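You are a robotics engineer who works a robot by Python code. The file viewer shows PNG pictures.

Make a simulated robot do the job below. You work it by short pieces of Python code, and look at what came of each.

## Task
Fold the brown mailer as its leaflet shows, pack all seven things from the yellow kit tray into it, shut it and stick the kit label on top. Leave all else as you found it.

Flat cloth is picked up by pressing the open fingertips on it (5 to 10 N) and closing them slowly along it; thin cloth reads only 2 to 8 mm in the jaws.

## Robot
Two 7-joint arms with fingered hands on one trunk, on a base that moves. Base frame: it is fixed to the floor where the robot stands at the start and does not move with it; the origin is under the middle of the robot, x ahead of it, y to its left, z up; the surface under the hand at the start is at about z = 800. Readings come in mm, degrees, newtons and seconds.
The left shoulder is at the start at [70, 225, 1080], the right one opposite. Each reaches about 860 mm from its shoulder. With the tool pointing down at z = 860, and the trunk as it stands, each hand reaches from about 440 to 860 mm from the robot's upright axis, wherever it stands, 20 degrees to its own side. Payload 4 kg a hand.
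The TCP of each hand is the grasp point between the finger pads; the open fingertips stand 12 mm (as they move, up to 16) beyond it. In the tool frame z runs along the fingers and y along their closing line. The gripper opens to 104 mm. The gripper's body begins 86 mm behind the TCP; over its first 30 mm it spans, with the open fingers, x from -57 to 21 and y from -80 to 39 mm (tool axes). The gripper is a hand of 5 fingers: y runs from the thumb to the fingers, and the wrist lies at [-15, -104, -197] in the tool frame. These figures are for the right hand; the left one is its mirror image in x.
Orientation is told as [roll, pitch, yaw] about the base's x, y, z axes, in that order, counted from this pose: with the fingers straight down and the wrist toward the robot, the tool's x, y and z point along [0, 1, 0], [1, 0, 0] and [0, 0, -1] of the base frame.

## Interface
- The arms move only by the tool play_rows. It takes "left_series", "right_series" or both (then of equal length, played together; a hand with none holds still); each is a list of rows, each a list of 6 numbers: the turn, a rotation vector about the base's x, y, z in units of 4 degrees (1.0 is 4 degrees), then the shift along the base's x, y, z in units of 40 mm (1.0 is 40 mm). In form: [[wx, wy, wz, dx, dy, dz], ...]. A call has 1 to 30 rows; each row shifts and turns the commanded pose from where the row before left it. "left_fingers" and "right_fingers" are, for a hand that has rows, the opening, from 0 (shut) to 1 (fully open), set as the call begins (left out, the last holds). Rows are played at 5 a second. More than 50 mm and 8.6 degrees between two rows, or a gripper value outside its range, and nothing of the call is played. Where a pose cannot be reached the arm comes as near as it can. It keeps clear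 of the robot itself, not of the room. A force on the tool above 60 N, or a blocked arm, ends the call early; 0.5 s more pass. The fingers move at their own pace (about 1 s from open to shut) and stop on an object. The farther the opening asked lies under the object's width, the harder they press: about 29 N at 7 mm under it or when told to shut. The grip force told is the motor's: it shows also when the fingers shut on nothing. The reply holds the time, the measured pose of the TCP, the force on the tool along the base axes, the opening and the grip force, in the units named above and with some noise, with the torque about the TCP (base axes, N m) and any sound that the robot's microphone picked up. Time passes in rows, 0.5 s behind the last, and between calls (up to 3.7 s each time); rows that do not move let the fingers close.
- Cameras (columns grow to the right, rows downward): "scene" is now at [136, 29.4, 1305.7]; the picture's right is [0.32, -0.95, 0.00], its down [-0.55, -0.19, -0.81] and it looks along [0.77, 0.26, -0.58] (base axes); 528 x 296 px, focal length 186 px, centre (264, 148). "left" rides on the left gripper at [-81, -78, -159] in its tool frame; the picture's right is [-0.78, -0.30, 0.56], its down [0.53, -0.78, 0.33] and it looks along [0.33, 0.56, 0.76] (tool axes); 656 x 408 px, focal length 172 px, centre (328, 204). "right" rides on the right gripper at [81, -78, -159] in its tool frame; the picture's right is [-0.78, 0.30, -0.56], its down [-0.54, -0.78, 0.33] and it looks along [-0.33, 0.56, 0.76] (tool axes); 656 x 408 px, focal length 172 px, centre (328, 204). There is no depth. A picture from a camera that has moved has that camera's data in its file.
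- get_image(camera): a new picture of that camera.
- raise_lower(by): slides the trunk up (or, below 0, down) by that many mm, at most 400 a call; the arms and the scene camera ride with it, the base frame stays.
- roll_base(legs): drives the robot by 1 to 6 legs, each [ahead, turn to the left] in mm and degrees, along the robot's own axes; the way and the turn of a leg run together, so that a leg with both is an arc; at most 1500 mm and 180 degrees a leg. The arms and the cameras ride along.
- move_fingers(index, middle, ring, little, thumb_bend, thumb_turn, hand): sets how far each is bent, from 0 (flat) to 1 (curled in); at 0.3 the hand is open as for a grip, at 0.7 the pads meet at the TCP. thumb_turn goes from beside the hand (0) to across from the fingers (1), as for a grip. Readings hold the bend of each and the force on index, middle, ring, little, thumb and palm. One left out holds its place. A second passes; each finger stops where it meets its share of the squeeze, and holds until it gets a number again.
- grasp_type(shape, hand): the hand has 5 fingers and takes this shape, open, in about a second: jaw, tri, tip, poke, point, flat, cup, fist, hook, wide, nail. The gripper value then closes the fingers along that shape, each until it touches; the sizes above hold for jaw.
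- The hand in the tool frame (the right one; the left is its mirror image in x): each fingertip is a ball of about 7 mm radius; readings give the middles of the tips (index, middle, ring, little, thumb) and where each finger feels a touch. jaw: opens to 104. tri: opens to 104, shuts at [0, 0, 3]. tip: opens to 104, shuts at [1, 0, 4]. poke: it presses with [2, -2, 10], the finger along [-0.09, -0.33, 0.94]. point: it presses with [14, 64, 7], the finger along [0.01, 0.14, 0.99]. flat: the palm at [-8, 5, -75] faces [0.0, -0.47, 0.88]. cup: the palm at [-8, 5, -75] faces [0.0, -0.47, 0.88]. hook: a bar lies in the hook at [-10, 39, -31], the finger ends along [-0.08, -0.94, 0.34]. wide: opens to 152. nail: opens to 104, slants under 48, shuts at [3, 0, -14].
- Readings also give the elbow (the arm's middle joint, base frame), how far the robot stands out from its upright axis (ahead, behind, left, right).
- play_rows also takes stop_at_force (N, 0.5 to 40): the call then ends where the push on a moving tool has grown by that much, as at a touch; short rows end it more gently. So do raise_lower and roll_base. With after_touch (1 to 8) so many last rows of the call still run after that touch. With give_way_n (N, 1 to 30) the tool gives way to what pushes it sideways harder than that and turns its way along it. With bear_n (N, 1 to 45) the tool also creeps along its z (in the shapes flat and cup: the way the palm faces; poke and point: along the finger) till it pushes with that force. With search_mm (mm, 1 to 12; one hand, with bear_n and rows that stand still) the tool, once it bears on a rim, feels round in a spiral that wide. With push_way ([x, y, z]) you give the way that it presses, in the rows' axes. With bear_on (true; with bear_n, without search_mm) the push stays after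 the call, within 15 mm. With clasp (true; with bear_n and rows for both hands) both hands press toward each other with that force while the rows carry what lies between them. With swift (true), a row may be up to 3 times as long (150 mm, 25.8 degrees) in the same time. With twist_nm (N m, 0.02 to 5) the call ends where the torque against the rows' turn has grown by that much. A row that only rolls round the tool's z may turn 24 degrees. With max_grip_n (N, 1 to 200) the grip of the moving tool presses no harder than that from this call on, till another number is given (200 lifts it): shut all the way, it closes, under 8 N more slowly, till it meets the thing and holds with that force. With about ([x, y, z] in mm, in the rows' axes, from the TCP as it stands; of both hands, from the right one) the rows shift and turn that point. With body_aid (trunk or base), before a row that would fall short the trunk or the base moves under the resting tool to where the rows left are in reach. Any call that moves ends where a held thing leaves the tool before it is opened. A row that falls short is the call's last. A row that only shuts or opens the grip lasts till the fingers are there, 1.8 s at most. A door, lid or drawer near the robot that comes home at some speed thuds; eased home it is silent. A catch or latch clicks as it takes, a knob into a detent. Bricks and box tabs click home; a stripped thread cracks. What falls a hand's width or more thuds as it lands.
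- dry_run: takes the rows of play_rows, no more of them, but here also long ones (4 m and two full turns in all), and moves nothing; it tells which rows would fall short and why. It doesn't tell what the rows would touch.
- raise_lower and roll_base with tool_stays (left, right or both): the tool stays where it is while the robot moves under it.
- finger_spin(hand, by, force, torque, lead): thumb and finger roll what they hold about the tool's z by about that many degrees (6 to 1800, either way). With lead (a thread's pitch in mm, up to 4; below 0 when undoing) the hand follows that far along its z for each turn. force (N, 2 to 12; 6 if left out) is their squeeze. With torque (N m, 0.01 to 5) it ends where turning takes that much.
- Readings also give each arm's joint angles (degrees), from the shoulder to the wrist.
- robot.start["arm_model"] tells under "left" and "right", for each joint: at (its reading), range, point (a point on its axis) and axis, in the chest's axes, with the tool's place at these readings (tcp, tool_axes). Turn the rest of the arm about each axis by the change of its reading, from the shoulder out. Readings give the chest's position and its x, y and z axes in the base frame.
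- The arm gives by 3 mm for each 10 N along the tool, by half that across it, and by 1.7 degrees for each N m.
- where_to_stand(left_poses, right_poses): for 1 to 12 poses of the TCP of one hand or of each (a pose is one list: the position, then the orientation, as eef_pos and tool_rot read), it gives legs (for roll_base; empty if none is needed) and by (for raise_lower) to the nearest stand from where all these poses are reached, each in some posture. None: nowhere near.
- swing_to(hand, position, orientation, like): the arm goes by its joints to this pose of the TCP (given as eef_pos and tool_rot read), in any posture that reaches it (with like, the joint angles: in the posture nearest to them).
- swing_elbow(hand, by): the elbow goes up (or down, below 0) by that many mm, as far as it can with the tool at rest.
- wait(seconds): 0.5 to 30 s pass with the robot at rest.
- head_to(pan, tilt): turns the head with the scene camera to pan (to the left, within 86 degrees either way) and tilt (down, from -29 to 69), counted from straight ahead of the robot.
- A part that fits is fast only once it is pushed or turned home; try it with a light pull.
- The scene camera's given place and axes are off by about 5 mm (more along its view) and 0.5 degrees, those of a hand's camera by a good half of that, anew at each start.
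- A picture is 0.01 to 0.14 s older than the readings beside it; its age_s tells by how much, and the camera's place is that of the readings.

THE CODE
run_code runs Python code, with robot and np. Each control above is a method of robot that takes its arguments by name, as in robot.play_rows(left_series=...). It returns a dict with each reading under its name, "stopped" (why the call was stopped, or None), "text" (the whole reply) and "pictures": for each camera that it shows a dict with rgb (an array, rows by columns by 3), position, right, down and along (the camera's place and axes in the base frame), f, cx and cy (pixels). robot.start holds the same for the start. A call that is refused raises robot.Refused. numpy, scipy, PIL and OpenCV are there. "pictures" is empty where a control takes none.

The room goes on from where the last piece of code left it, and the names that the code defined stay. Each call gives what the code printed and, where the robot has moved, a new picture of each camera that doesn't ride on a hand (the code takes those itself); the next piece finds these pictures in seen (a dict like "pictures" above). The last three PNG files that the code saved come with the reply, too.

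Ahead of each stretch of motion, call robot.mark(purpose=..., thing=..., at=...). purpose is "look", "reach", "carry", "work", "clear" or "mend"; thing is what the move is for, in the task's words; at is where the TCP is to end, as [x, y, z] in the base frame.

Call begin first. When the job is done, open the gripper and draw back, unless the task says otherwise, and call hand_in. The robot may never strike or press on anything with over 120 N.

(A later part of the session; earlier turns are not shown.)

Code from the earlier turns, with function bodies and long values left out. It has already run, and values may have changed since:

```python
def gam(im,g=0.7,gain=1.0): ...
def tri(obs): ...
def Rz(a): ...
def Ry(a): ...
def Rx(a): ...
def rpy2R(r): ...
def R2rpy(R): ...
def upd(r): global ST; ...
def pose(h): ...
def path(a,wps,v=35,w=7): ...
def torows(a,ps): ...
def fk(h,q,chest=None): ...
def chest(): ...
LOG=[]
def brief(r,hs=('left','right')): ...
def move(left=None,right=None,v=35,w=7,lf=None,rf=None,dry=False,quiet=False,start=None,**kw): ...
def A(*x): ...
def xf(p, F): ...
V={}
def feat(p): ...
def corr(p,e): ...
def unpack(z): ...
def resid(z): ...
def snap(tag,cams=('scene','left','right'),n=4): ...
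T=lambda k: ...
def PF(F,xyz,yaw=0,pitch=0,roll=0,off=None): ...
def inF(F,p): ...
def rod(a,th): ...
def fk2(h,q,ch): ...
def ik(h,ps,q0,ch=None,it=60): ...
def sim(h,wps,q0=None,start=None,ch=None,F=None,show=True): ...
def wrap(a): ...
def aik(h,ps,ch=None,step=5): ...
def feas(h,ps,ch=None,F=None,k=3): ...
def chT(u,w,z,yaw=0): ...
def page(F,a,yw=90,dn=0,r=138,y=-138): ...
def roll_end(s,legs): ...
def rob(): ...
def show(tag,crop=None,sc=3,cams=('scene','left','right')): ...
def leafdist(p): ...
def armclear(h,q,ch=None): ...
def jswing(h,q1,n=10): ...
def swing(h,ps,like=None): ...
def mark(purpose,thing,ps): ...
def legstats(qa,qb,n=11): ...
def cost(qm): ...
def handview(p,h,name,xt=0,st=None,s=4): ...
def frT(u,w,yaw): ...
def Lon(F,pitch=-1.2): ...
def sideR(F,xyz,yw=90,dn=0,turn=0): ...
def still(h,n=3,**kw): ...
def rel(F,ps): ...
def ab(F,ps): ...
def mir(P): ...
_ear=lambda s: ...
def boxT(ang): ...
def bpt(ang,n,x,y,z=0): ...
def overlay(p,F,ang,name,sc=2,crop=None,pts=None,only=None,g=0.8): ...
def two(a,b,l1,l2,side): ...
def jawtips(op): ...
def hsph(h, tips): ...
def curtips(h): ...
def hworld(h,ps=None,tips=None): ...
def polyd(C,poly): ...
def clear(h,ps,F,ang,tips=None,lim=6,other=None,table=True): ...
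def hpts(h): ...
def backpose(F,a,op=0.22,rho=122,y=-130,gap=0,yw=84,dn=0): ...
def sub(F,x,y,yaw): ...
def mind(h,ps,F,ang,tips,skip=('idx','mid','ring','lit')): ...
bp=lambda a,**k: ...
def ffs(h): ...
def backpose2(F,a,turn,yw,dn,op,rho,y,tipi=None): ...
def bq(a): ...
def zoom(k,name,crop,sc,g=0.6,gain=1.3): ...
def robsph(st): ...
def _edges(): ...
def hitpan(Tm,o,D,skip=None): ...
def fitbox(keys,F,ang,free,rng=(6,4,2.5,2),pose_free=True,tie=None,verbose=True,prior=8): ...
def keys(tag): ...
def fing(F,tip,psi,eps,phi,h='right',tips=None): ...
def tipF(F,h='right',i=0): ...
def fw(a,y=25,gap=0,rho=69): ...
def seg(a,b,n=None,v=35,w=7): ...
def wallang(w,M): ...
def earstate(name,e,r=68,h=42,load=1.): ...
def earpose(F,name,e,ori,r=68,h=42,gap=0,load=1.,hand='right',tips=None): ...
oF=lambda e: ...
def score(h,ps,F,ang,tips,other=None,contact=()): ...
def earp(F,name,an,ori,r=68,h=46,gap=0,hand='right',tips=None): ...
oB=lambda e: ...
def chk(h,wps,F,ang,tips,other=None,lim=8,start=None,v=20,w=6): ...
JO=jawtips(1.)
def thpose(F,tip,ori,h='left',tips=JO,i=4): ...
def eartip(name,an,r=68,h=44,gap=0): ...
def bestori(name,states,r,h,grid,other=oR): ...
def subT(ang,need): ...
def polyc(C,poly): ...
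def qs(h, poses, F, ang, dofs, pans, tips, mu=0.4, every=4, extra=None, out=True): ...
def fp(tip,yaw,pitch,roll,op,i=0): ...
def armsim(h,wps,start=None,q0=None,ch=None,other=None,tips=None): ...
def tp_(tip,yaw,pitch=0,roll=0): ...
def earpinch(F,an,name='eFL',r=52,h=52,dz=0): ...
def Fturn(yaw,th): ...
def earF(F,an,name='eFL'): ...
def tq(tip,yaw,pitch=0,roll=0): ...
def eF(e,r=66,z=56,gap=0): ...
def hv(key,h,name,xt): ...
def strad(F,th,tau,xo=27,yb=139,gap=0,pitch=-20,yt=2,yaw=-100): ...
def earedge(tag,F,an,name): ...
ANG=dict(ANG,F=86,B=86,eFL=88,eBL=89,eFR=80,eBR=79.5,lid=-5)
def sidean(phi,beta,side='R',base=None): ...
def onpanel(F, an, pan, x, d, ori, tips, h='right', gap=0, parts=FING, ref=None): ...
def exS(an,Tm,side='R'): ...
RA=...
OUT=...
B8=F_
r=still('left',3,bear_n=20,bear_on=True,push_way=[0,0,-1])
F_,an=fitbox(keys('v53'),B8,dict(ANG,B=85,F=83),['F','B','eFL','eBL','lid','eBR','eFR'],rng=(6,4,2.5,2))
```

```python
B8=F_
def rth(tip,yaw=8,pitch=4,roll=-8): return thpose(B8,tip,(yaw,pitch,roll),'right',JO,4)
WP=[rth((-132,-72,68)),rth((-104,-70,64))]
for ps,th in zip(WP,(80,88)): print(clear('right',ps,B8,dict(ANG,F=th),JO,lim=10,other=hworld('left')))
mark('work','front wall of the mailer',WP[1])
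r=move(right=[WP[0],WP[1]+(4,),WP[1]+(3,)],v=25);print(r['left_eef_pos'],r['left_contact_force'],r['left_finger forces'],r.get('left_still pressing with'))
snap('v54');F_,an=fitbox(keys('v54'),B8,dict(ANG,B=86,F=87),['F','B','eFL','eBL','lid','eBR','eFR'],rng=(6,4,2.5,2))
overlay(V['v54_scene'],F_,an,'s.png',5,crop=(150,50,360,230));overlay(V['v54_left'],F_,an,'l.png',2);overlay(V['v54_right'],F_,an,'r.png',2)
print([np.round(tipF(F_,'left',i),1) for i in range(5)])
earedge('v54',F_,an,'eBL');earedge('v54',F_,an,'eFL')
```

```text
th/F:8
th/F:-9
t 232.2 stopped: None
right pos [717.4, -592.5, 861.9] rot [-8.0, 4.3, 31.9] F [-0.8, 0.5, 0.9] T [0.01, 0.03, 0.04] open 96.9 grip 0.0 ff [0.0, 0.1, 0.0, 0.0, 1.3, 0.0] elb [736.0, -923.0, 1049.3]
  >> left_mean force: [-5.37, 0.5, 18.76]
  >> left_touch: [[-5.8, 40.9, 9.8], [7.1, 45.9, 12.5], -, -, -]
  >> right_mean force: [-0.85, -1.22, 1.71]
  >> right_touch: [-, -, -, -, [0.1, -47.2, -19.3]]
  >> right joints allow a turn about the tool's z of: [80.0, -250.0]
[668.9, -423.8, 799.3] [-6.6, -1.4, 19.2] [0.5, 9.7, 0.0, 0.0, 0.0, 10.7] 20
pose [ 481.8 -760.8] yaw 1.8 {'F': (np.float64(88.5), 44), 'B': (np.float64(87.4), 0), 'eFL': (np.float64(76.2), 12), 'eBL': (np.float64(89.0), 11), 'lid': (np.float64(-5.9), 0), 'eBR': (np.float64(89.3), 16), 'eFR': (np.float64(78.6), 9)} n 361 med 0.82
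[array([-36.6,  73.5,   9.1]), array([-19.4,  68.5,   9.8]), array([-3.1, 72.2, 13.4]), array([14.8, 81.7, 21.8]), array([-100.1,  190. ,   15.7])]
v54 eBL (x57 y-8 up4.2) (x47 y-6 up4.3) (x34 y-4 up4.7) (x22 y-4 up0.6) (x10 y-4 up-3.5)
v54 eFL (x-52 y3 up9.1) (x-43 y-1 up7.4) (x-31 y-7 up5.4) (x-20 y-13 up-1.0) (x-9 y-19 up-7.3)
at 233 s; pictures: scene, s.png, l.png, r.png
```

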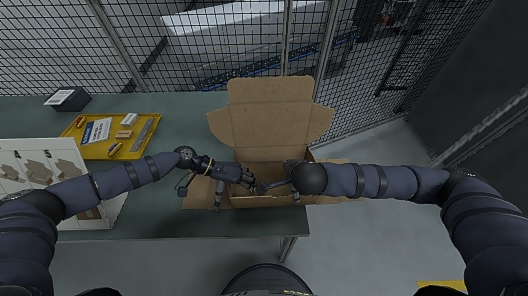

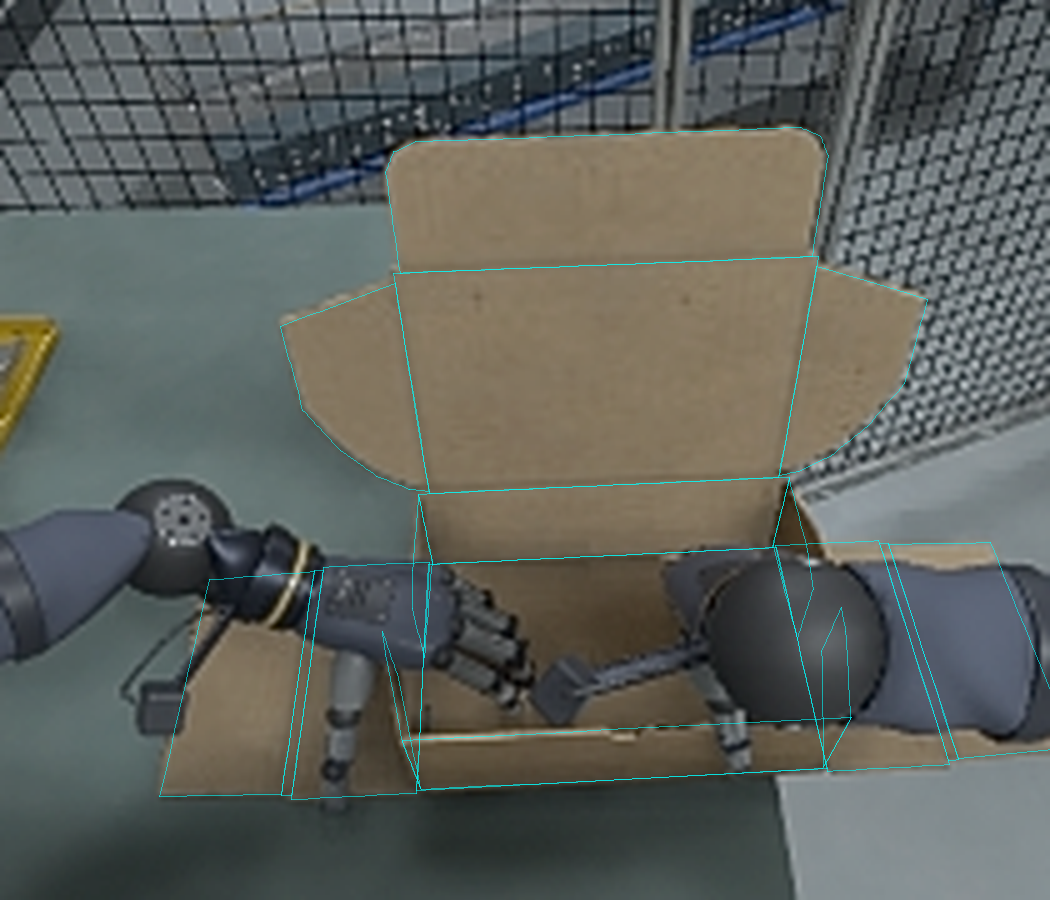

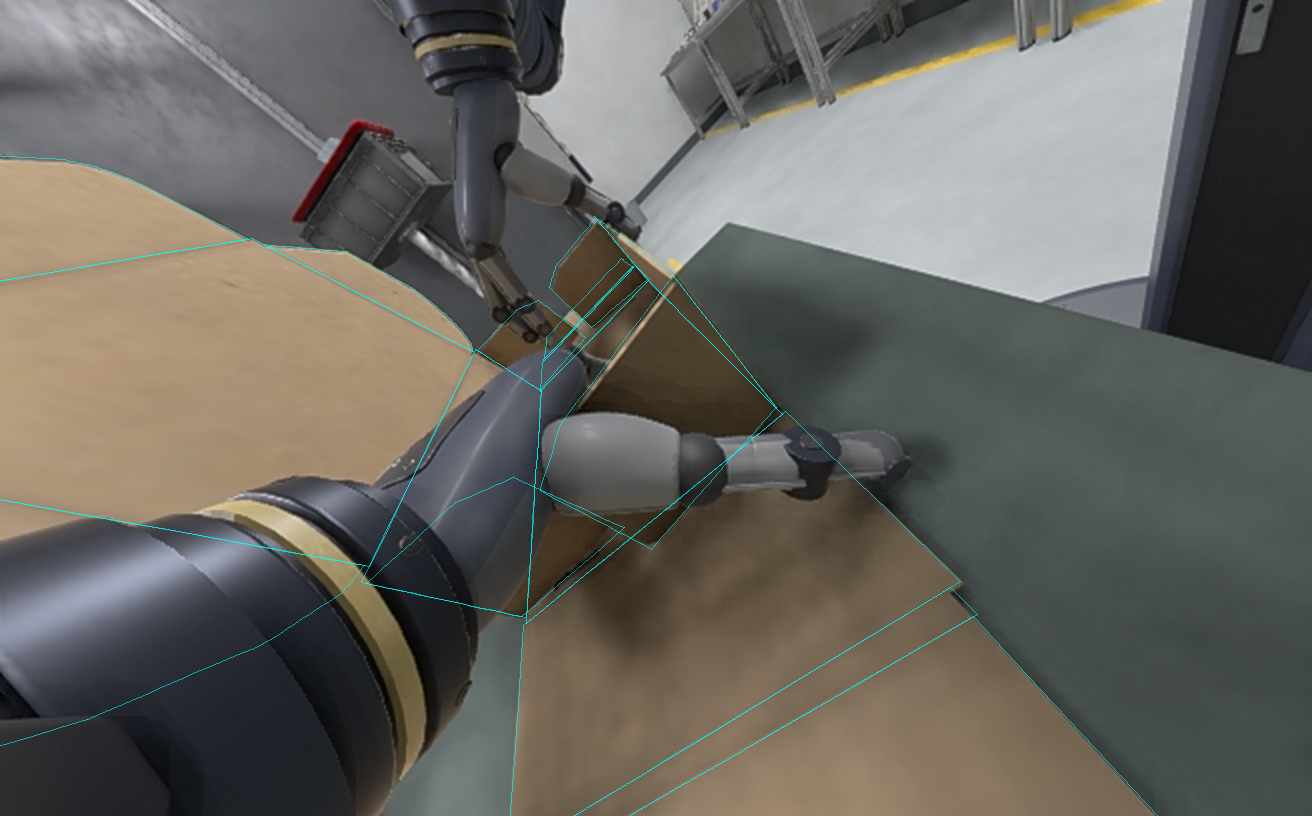

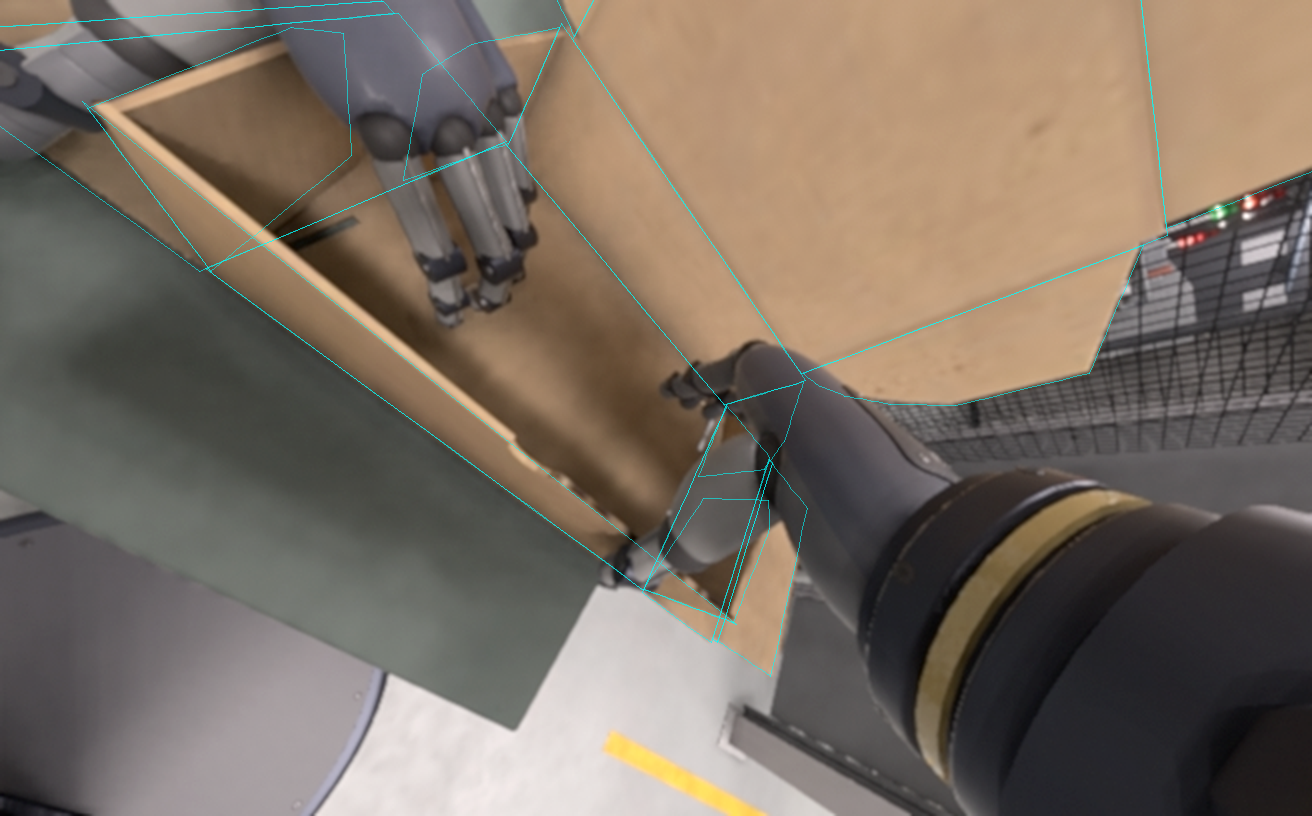

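```python
B9=frT(481.6,-760.5,1.7);ANG=dict(ANG,F=87,B=87.4,eFL=77,eBL=89,eFR=80,eBR=80,lid=-5.5)
oL=hworld('left')
WR=[onpanel(B9,sidean(phi,beta),'iR',x,d,ori,JO) for phi,beta,ori,x,d in RA]
pre=(WR[0][0]+B9[1]@A(-8,-22,-9),WR[0][1])
OUT=[rth((-120,-78,108),14,4,-8),PF(B9,(-55,-180,132),45,0,0),PF(B9,(-70,-305,100),56,-18,0),PF(B9,(-112,-375,10),58,-42,0),PF(B9,(-105,-352,-74),58,-53,0),pre]
chk('right',OUT+WR[:1],B9,ANG,JO,oL,lim=6)
mark('reach','right side wall of the mailer',WR[0])
r=move(right=OUT,v=38,w=7.5);print(r['left_eef_pos'],r['left_contact_force'],r['left_finger forces'],r.get('left_still pressing with'),r['right_joint angles'])
snap('v55');F_,an=fitbox(keys('v55'),B9,ANG,['F','B','eFL','eBL','lid','eBR','eFR'],rng=(6,4,2.5,2))
overlay(V['v55_scene'],F_,an,'s.png',4,crop=(150,50,480,260));overlay(V['v55_left'],F_,an,'l.png',2);overlay(V['v55_right'],F_,an,'r.png',2)
```

```text
seg 0 [-53. -61.  77.] th/F:4
   seg 6 [ -68. -272.  -87.] litP/iR:5 lit/iR:5
   seg 6 [ -64. -261.  -82.] litP/iR:0 lit/iR:1 midP/iR:4 palm/iR:5
t 238.8 stopped: None
right pos [787.8, -806.5, 708.7] rot [0.3, -55.2, 82.0] F [0.2, 0.5, -0.2] T [-0.02, 0.0, 0.03] open 96.8 grip 0.1 ff [0.0, 0.0, 0.0, 0.0, 0.0, 0.0] elb [524.6, -982.8, 917.0]
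  >> left_touch: [-, [7.3, 46.0, 14.2], -, -, -]
  >> right joints allow a turn about the tool's z of: [120.0, -60.0]
[668.1, -424.1, 800.9] [-5.5, 0.0, 21.6] [0.1, 14.8, 0.0, 0.0, 0.1, 7.2] 20 [-1.0, 27.1, 9.7, 49.0, 124.3, -90.8, -122.3]
pose [ 480.9 -759.7] yaw 1.6 {'F': (np.float64(83.2), 82), 'B': (np.float64(85.2), 0), 'eFL': (np.float64(62.5), 16), 'eBL': (np.float64(91.5), 8), 'lid': (np.float64(-4.0), 0), 'eBR': (np.float64(79.7), 47), 'eFR': (np.float64(81.6), 64)} n 535 med 0.73
at 239 s; pictures: scene, s.png, l.png, r.png
```

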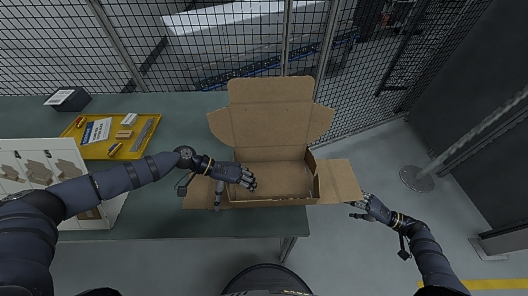

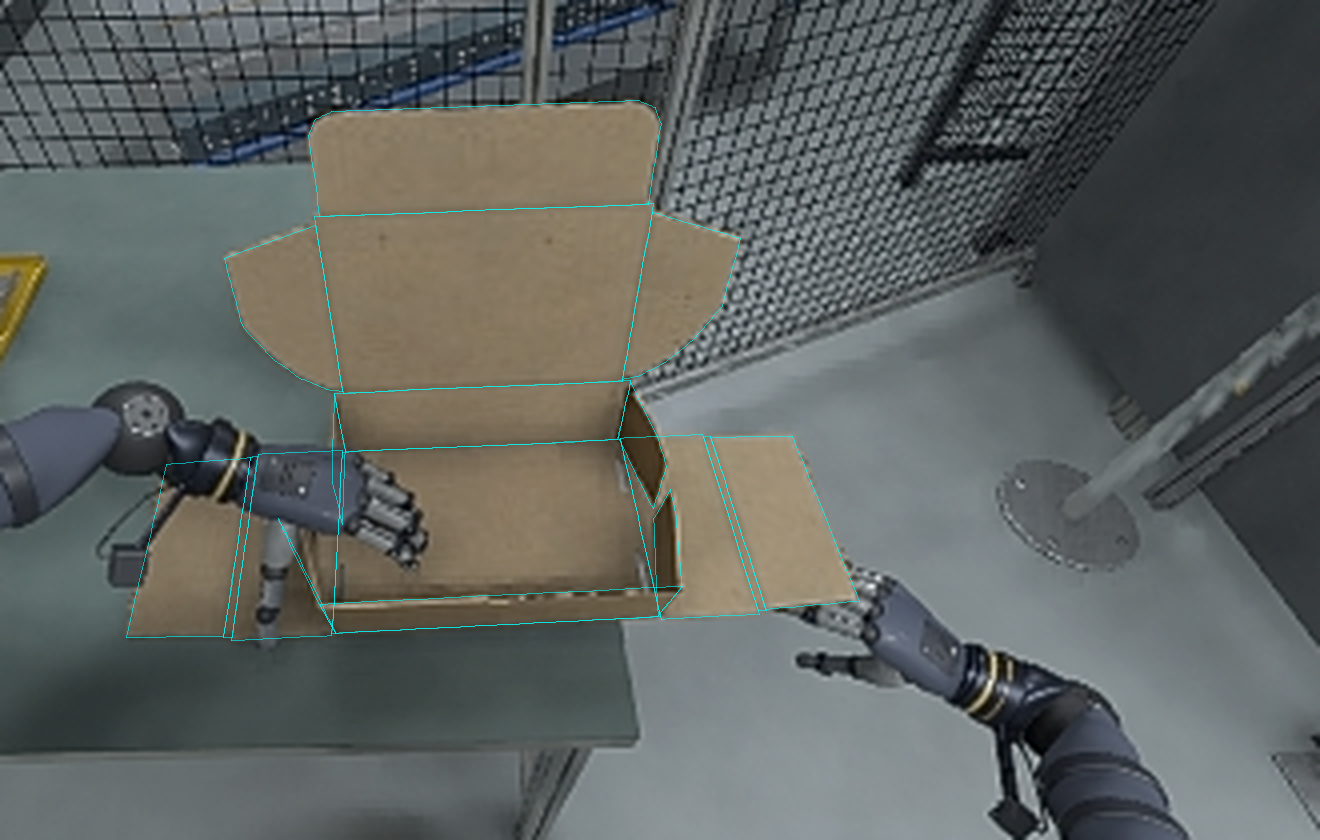

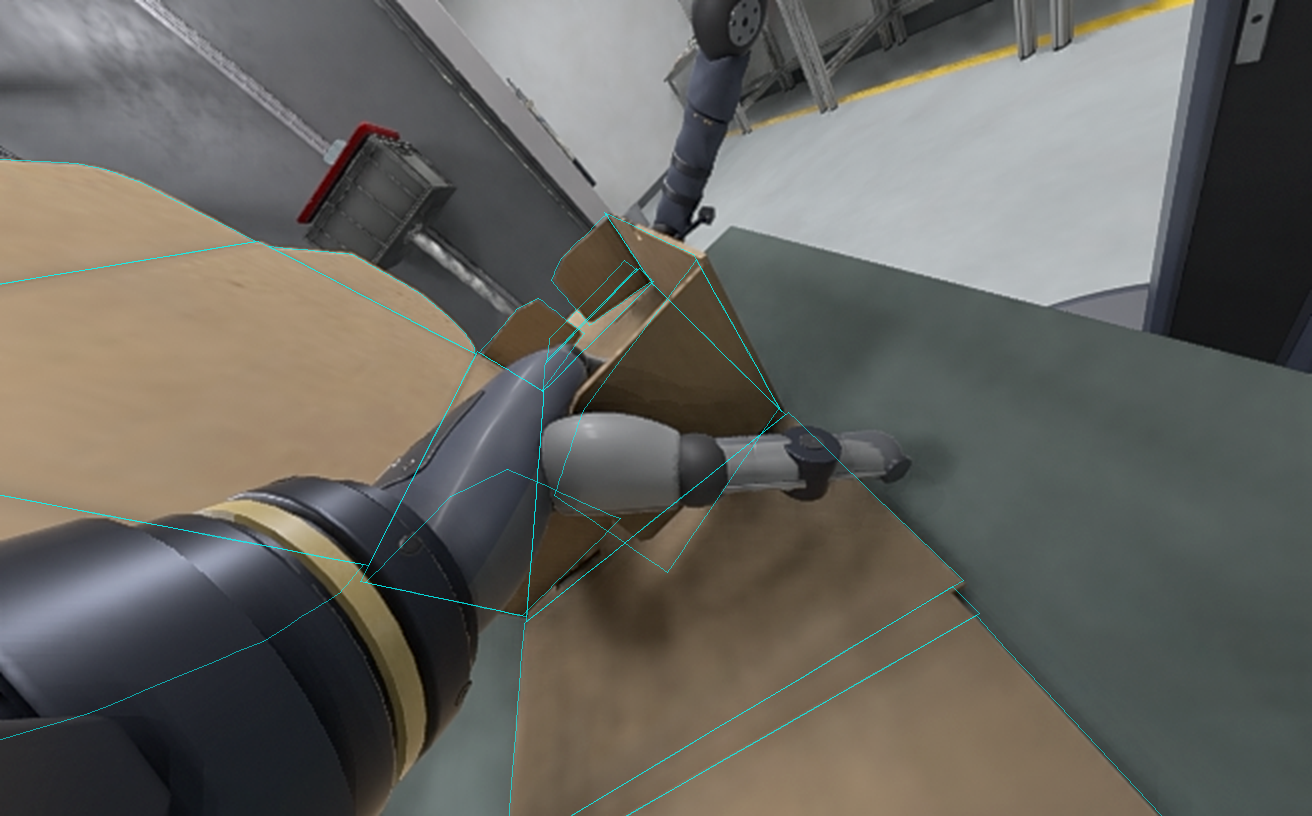

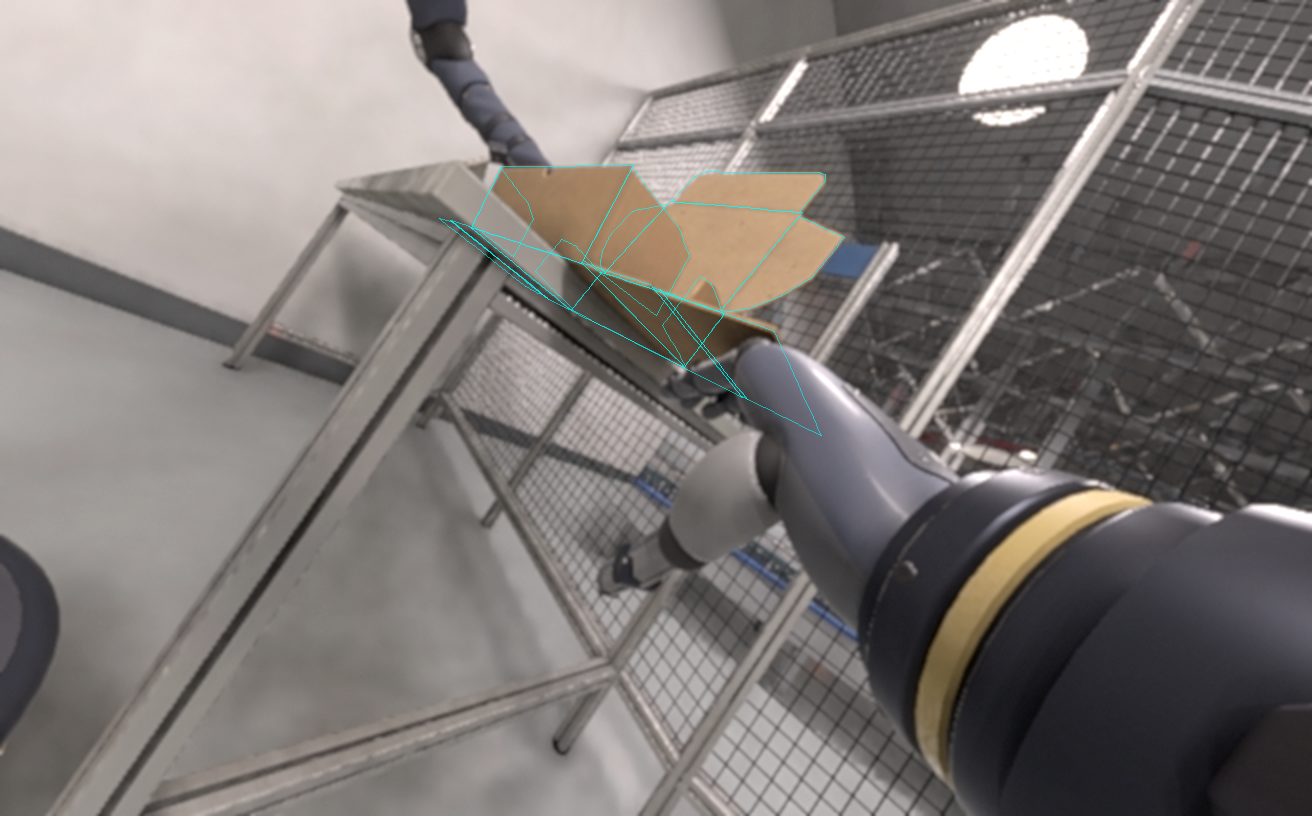

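```python
B9=F_;ANG=dict(ANG,F=83.2,B=85.5,eFL=75,eFR=81.5)
WR=[onpanel(B9,sidean(phi,beta),'iR',x,d,ori,JO) for phi,beta,ori,x,d in RA]
FIN=[PF(B9,(-15,-135,50),90,-10,0),PF(B9,(-15,-134,30),90,0,0)]
t=robot.dry_run(right_series=torows(pose('right'),WR+FIN))['text'];print(t[:300])
if 'every row' in t:
    mark('work','right side wall of the mailer',WR[5])
    r=move(right=WR[:5],v=16,w=5);print(r['left_eef_pos'],r['left_contact_force'],r['left_finger forces'],r.get('left_still pressing with'),r['right_joint angles'])
    snap('v56');F_,an=fitbox(keys('v56'),B9,dict(ANG,oR=68,sR=4,iR=4,eFR=86,eBR=86),['F','B','lid','eBR','eFR','oR','iR'],rng=(8,6,4,2.5,2))
    overlay(V['v56_scene'],F_,an,'s.png',4,crop=(150,50,480,260));overlay(V['v56_left'],F_,an,'l.png',2);overlay(V['v56_right'],F_,an,'r.png',2)
```

```text
every row is in reach
right fingertips at the last pose, as now bent (base frame): [[747.0, -597.0, 827.0], [762.0, -588.0, 826.0], [777.0, -581.0, 830.0], [792.0, -577.0, 849.0], [800.0, -700.0, 828.0]]
t 245.6 stopped: None
right pos [801.3, -739.1, 905.9] rot [-0.5, -44.1, 108.2] F [-0.5, -0.7, -0.5] T [0.0, 0.02, 0.03] open 97.6 grip 0.1 ff [0.8, 0.0, 0.1, 0.0, 0.1, 0.1] elb [587.7, -1028.8, 965.5]
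  >> left_touch: [-, [5.7, 46.6, 12.9], -, -, -]
  >> right_touch: [[10.4, 65.5, 6.2], -, -, -, -]
  >> right joints allow a turn about the tool's z of: [80.0, -100.0]
[668.5, -423.8, 800.8] [-4.6, 0.6, 20.4] [0.0, 13.3, 0.0, 0.1, 0.4, 8.2] 20 [8.3, 41.3, -1.0, 85.5, 122.1, -89.0, -85.6]
pose [ 480.9 -759.5] yaw 1.4 {'F': (np.float64(81.4), 92), 'B': (np.float64(86.2), 0), 'lid': (np.float64(-5.1), 0), 'eBR': (np.float64(84.5), 31), 'eFR': (np.float64(90.6), 46), 'oR': (np.float64(71.5), 20), 'iR': (np.float64(7.2), 87)} n 580 med 0.57
at 246 s; pictures: scene, s.png, l.png, r.png
```

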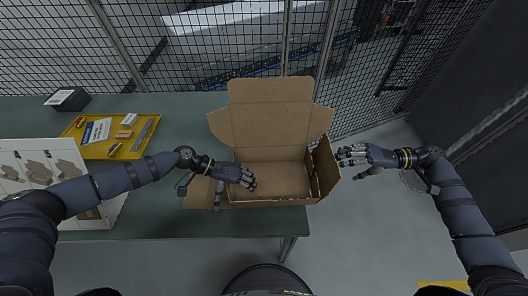

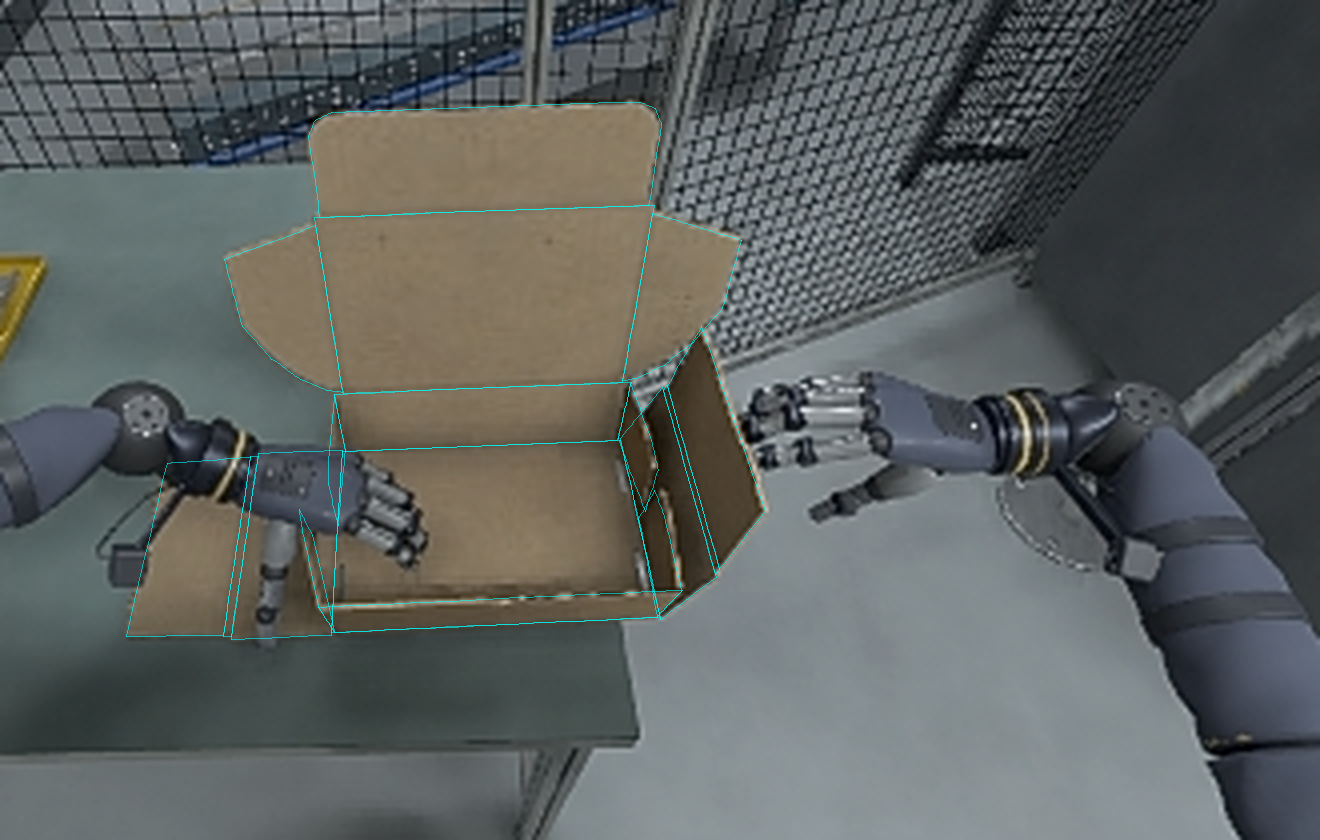

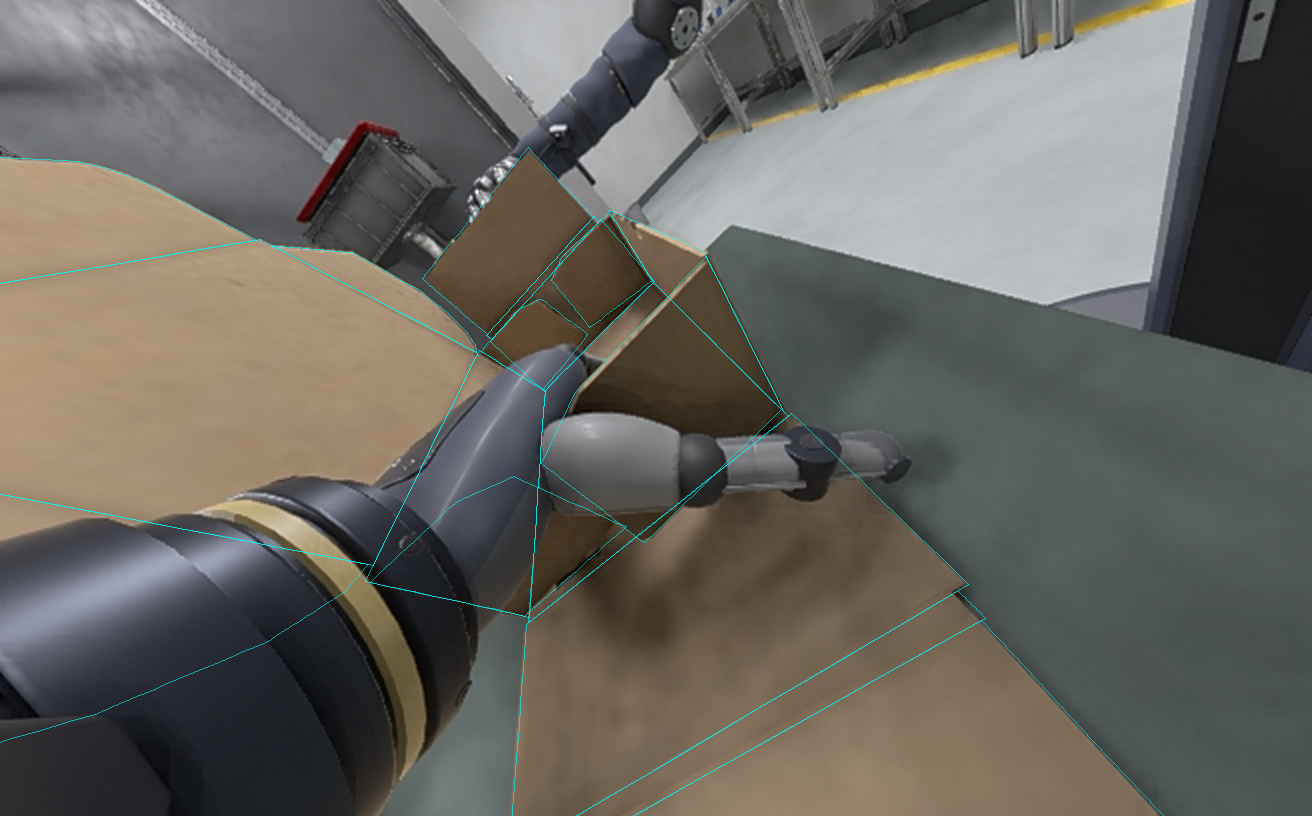

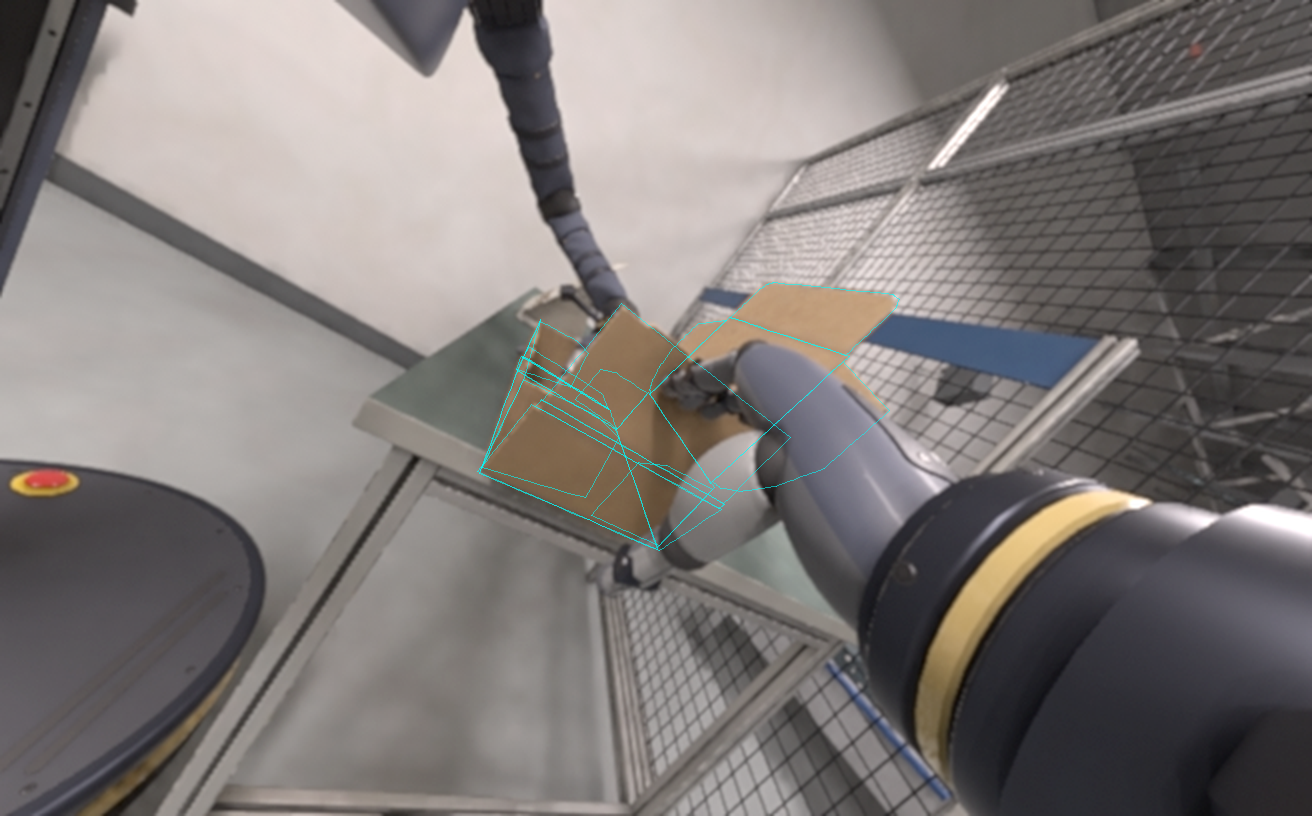

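```python
r=move(right=WR[5:7],v=14,w=5);print(r['left_eef_pos'],r['left_contact_force'],r['left_finger forces'],r.get('left_still pressing with'),r['right_joint angles'])
snap('v57');F_,an=fitbox(keys('v57'),B9,dict(ANG,F=81,oR=92,sR=18,iR=12,eFR=92,eBR=91),['F','B','lid','eBR','eFR','oR','iR'],rng=(8,6,4,2.5,2))
overlay(V['v57_scene'],F_,an,'s.png',8,crop=(260,110,400,220));overlay(V['v57_left'],F_,an,'l.png',6,crop=(170,60,380,220));overlay(V['v57_right'],F_,an,'r.png',4,crop=(180,120,460,330))
```

```text
t 249.9 stopped: None
right pos [785.2, -664.9, 913.1] rot [0.2, -38.1, 114.2] F [0.3, -2.7, 0.8] T [0.03, -0.01, -0.04] open 97.5 grip 0.0 ff [0.0, 2.3, 0.0, 0.1, 0.0, 0.0] elb [617.7, -995.6, 958.6]
  >> left_touch: [-, [6.0, 47.1, 12.9], -, -, -]
  >> right_touch: [-, [-8.7, 59.9, 11.7], -, -, -]
  >> right joints allow a turn about the tool's z of: [210.0, -120.0]
[668.6, -423.9, 800.8] [-5.7, 0.9, 20.0] [0.0, 13.4, 0.1, 0.0, 0.2, 8.0] 20 [16.9, 37.0, -11.2, 91.1, 113.3, -86.1, -77.4]
pose [ 481.6 -759.6] yaw 1.6 {'F': (np.float64(80.5), 91), 'B': (np.float64(85.6), 0), 'lid': (np.float64(-4.3), 0), 'eBR': (np.float64(91.4), 1), 'eFR': (np.float64(88.7), 16), 'oR': (np.float64(92.9), 14), 'iR': (np.float64(15.0), 88)} n 470 med 0.56
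at 251 s; pictures: scene, s.png, l.png, r.png
```

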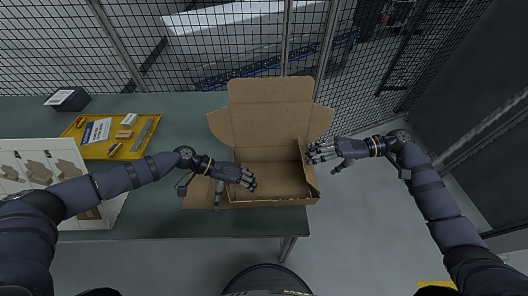

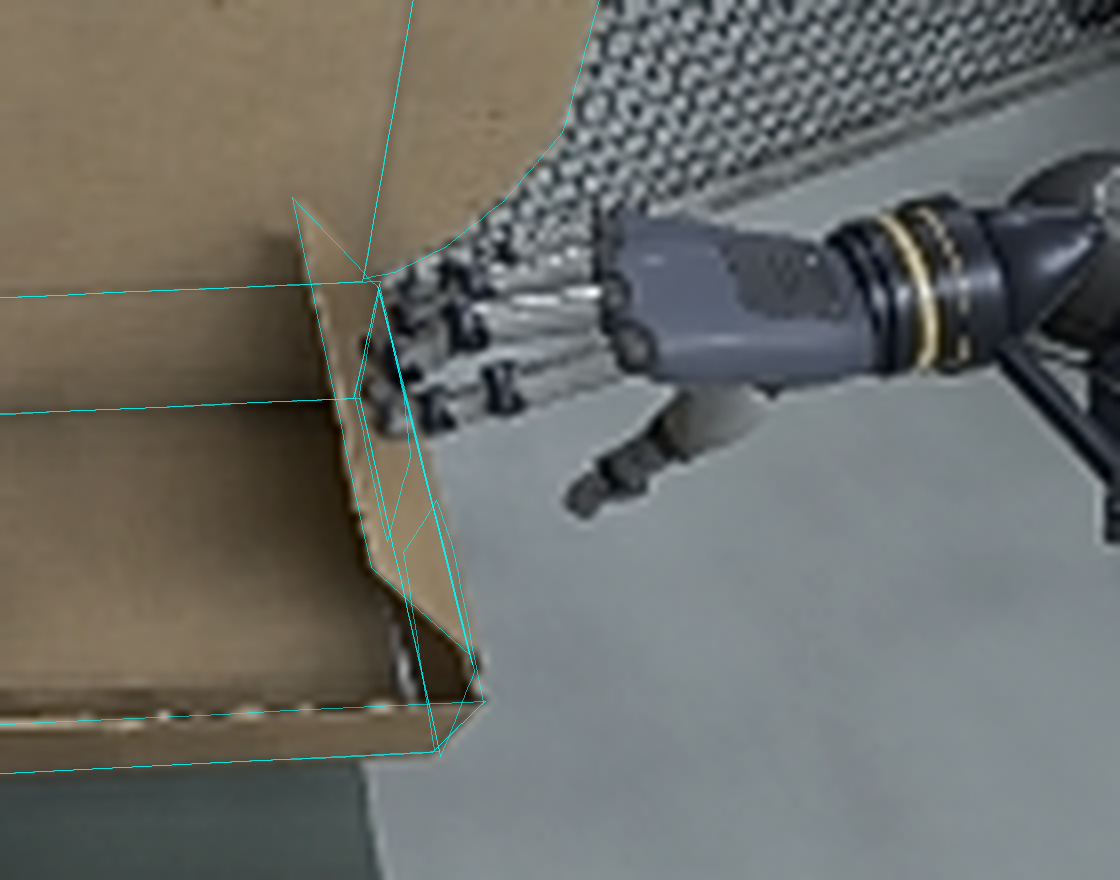

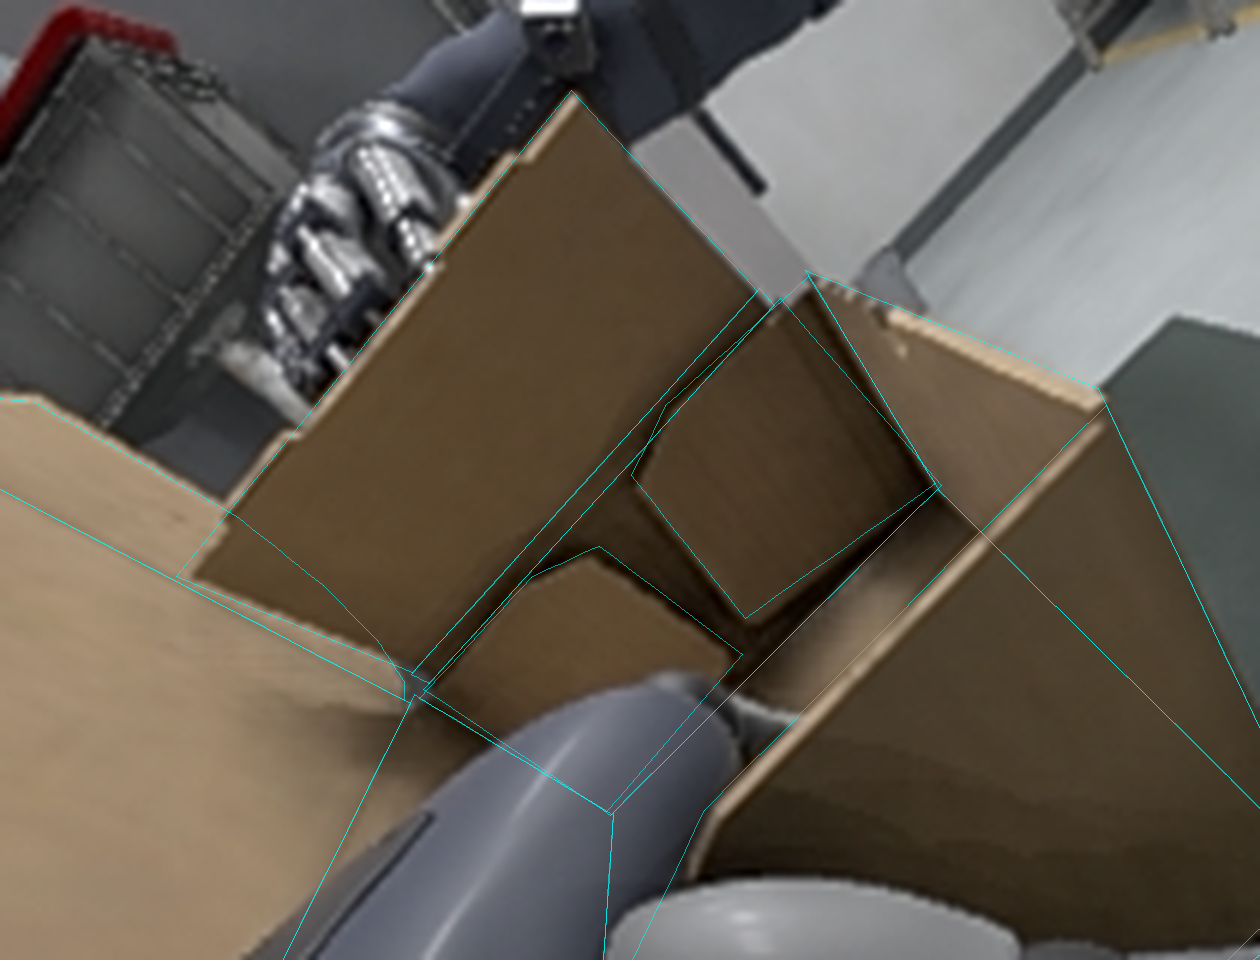

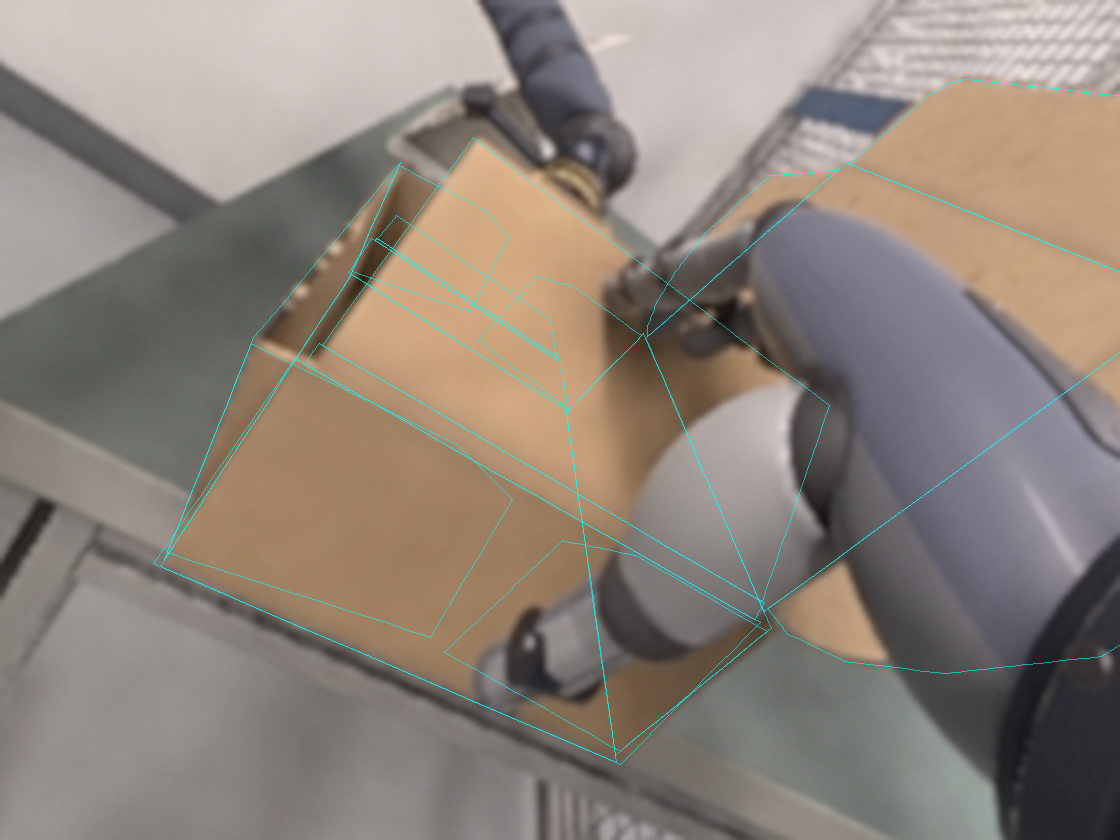

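```python
r=move(right=WR[7:9],v=12,w=5);print(r['left_eef_pos'],r['left_contact_force'],r['left_finger forces'],r.get('left_still pressing with'),r['right_joint angles'])
snap('v58');F_,an=fitbox(keys('v58'),B9,dict(ANG,F=82,oR=91,sR=55,iR=40,eFR=100,eBR=98),['F','B','lid','eBR','eFR','oR','iR'],rng=(8,6,4,2.5,2))
overlay(V['v58_scene'],F_,an,'s.png',8,crop=(260,110,400,220));overlay(V['v58_left'],F_,None,'l.png',7,crop=(200,70,380,210),g=.55);overlay(V['v58_right'],F_,an,'r.png',4,crop=(180,120,460,330))
print([np.round(tipF(F_,'right',i),1) for i in range(5)])
```

```text
t 254.2 stopped: None
right pos [771.0, -637.5, 870.5] rot [0.1, -25.1, 113.9] F [0.6, -1.1, 3.5] T [0.2, 0.05, -0.02] open 97.5 grip 0.0 ff [1.0, 2.4, 0.0, 0.1, 0.0, 0.1] elb [623.3, -988.1, 958.8]
  >> left_touch: [-, [6.0, 47.0, 14.6], -, -, -]
  >> right_touch: [[6.2, 56.9, 7.7], [-11.7, 57.8, 9.3], -, -, -]
  >> right joints allow a turn about the tool's z of: [140.0, -130.0]
[668.6, -423.7, 800.7] [-4.6, 0.1, 19.5] [0.0, 13.1, 0.0, 0.1, 0.0, 8.1] 20 [18.3, 37.1, -19.9, 96.3, 100.0, -79.7, -71.9]
pose [ 481.  -758.9] yaw 1.4 {'F': (np.float64(81.8), 92), 'B': (np.float64(85.9), 0), 'lid': (np.float64(-4.8), 0), 'eBR': (np.float64(100.0), 7), 'eFR': (np.float64(87.9), 14), 'oR': (np.float64(91.6), 21), 'iR': (np.float64(37.9), 80)} n 502 med 0.53
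[array([-22.2, -70. ,  93.5]), array([ -4.4, -70.6,  92.4]), array([ 12.2, -70.9,  95.6]), array([ 26.8, -80.2, 111.4]), array([ -16. , -178.2,   44.6])]
at 255 s; pictures: scene, s.png, l.png, r.png
```

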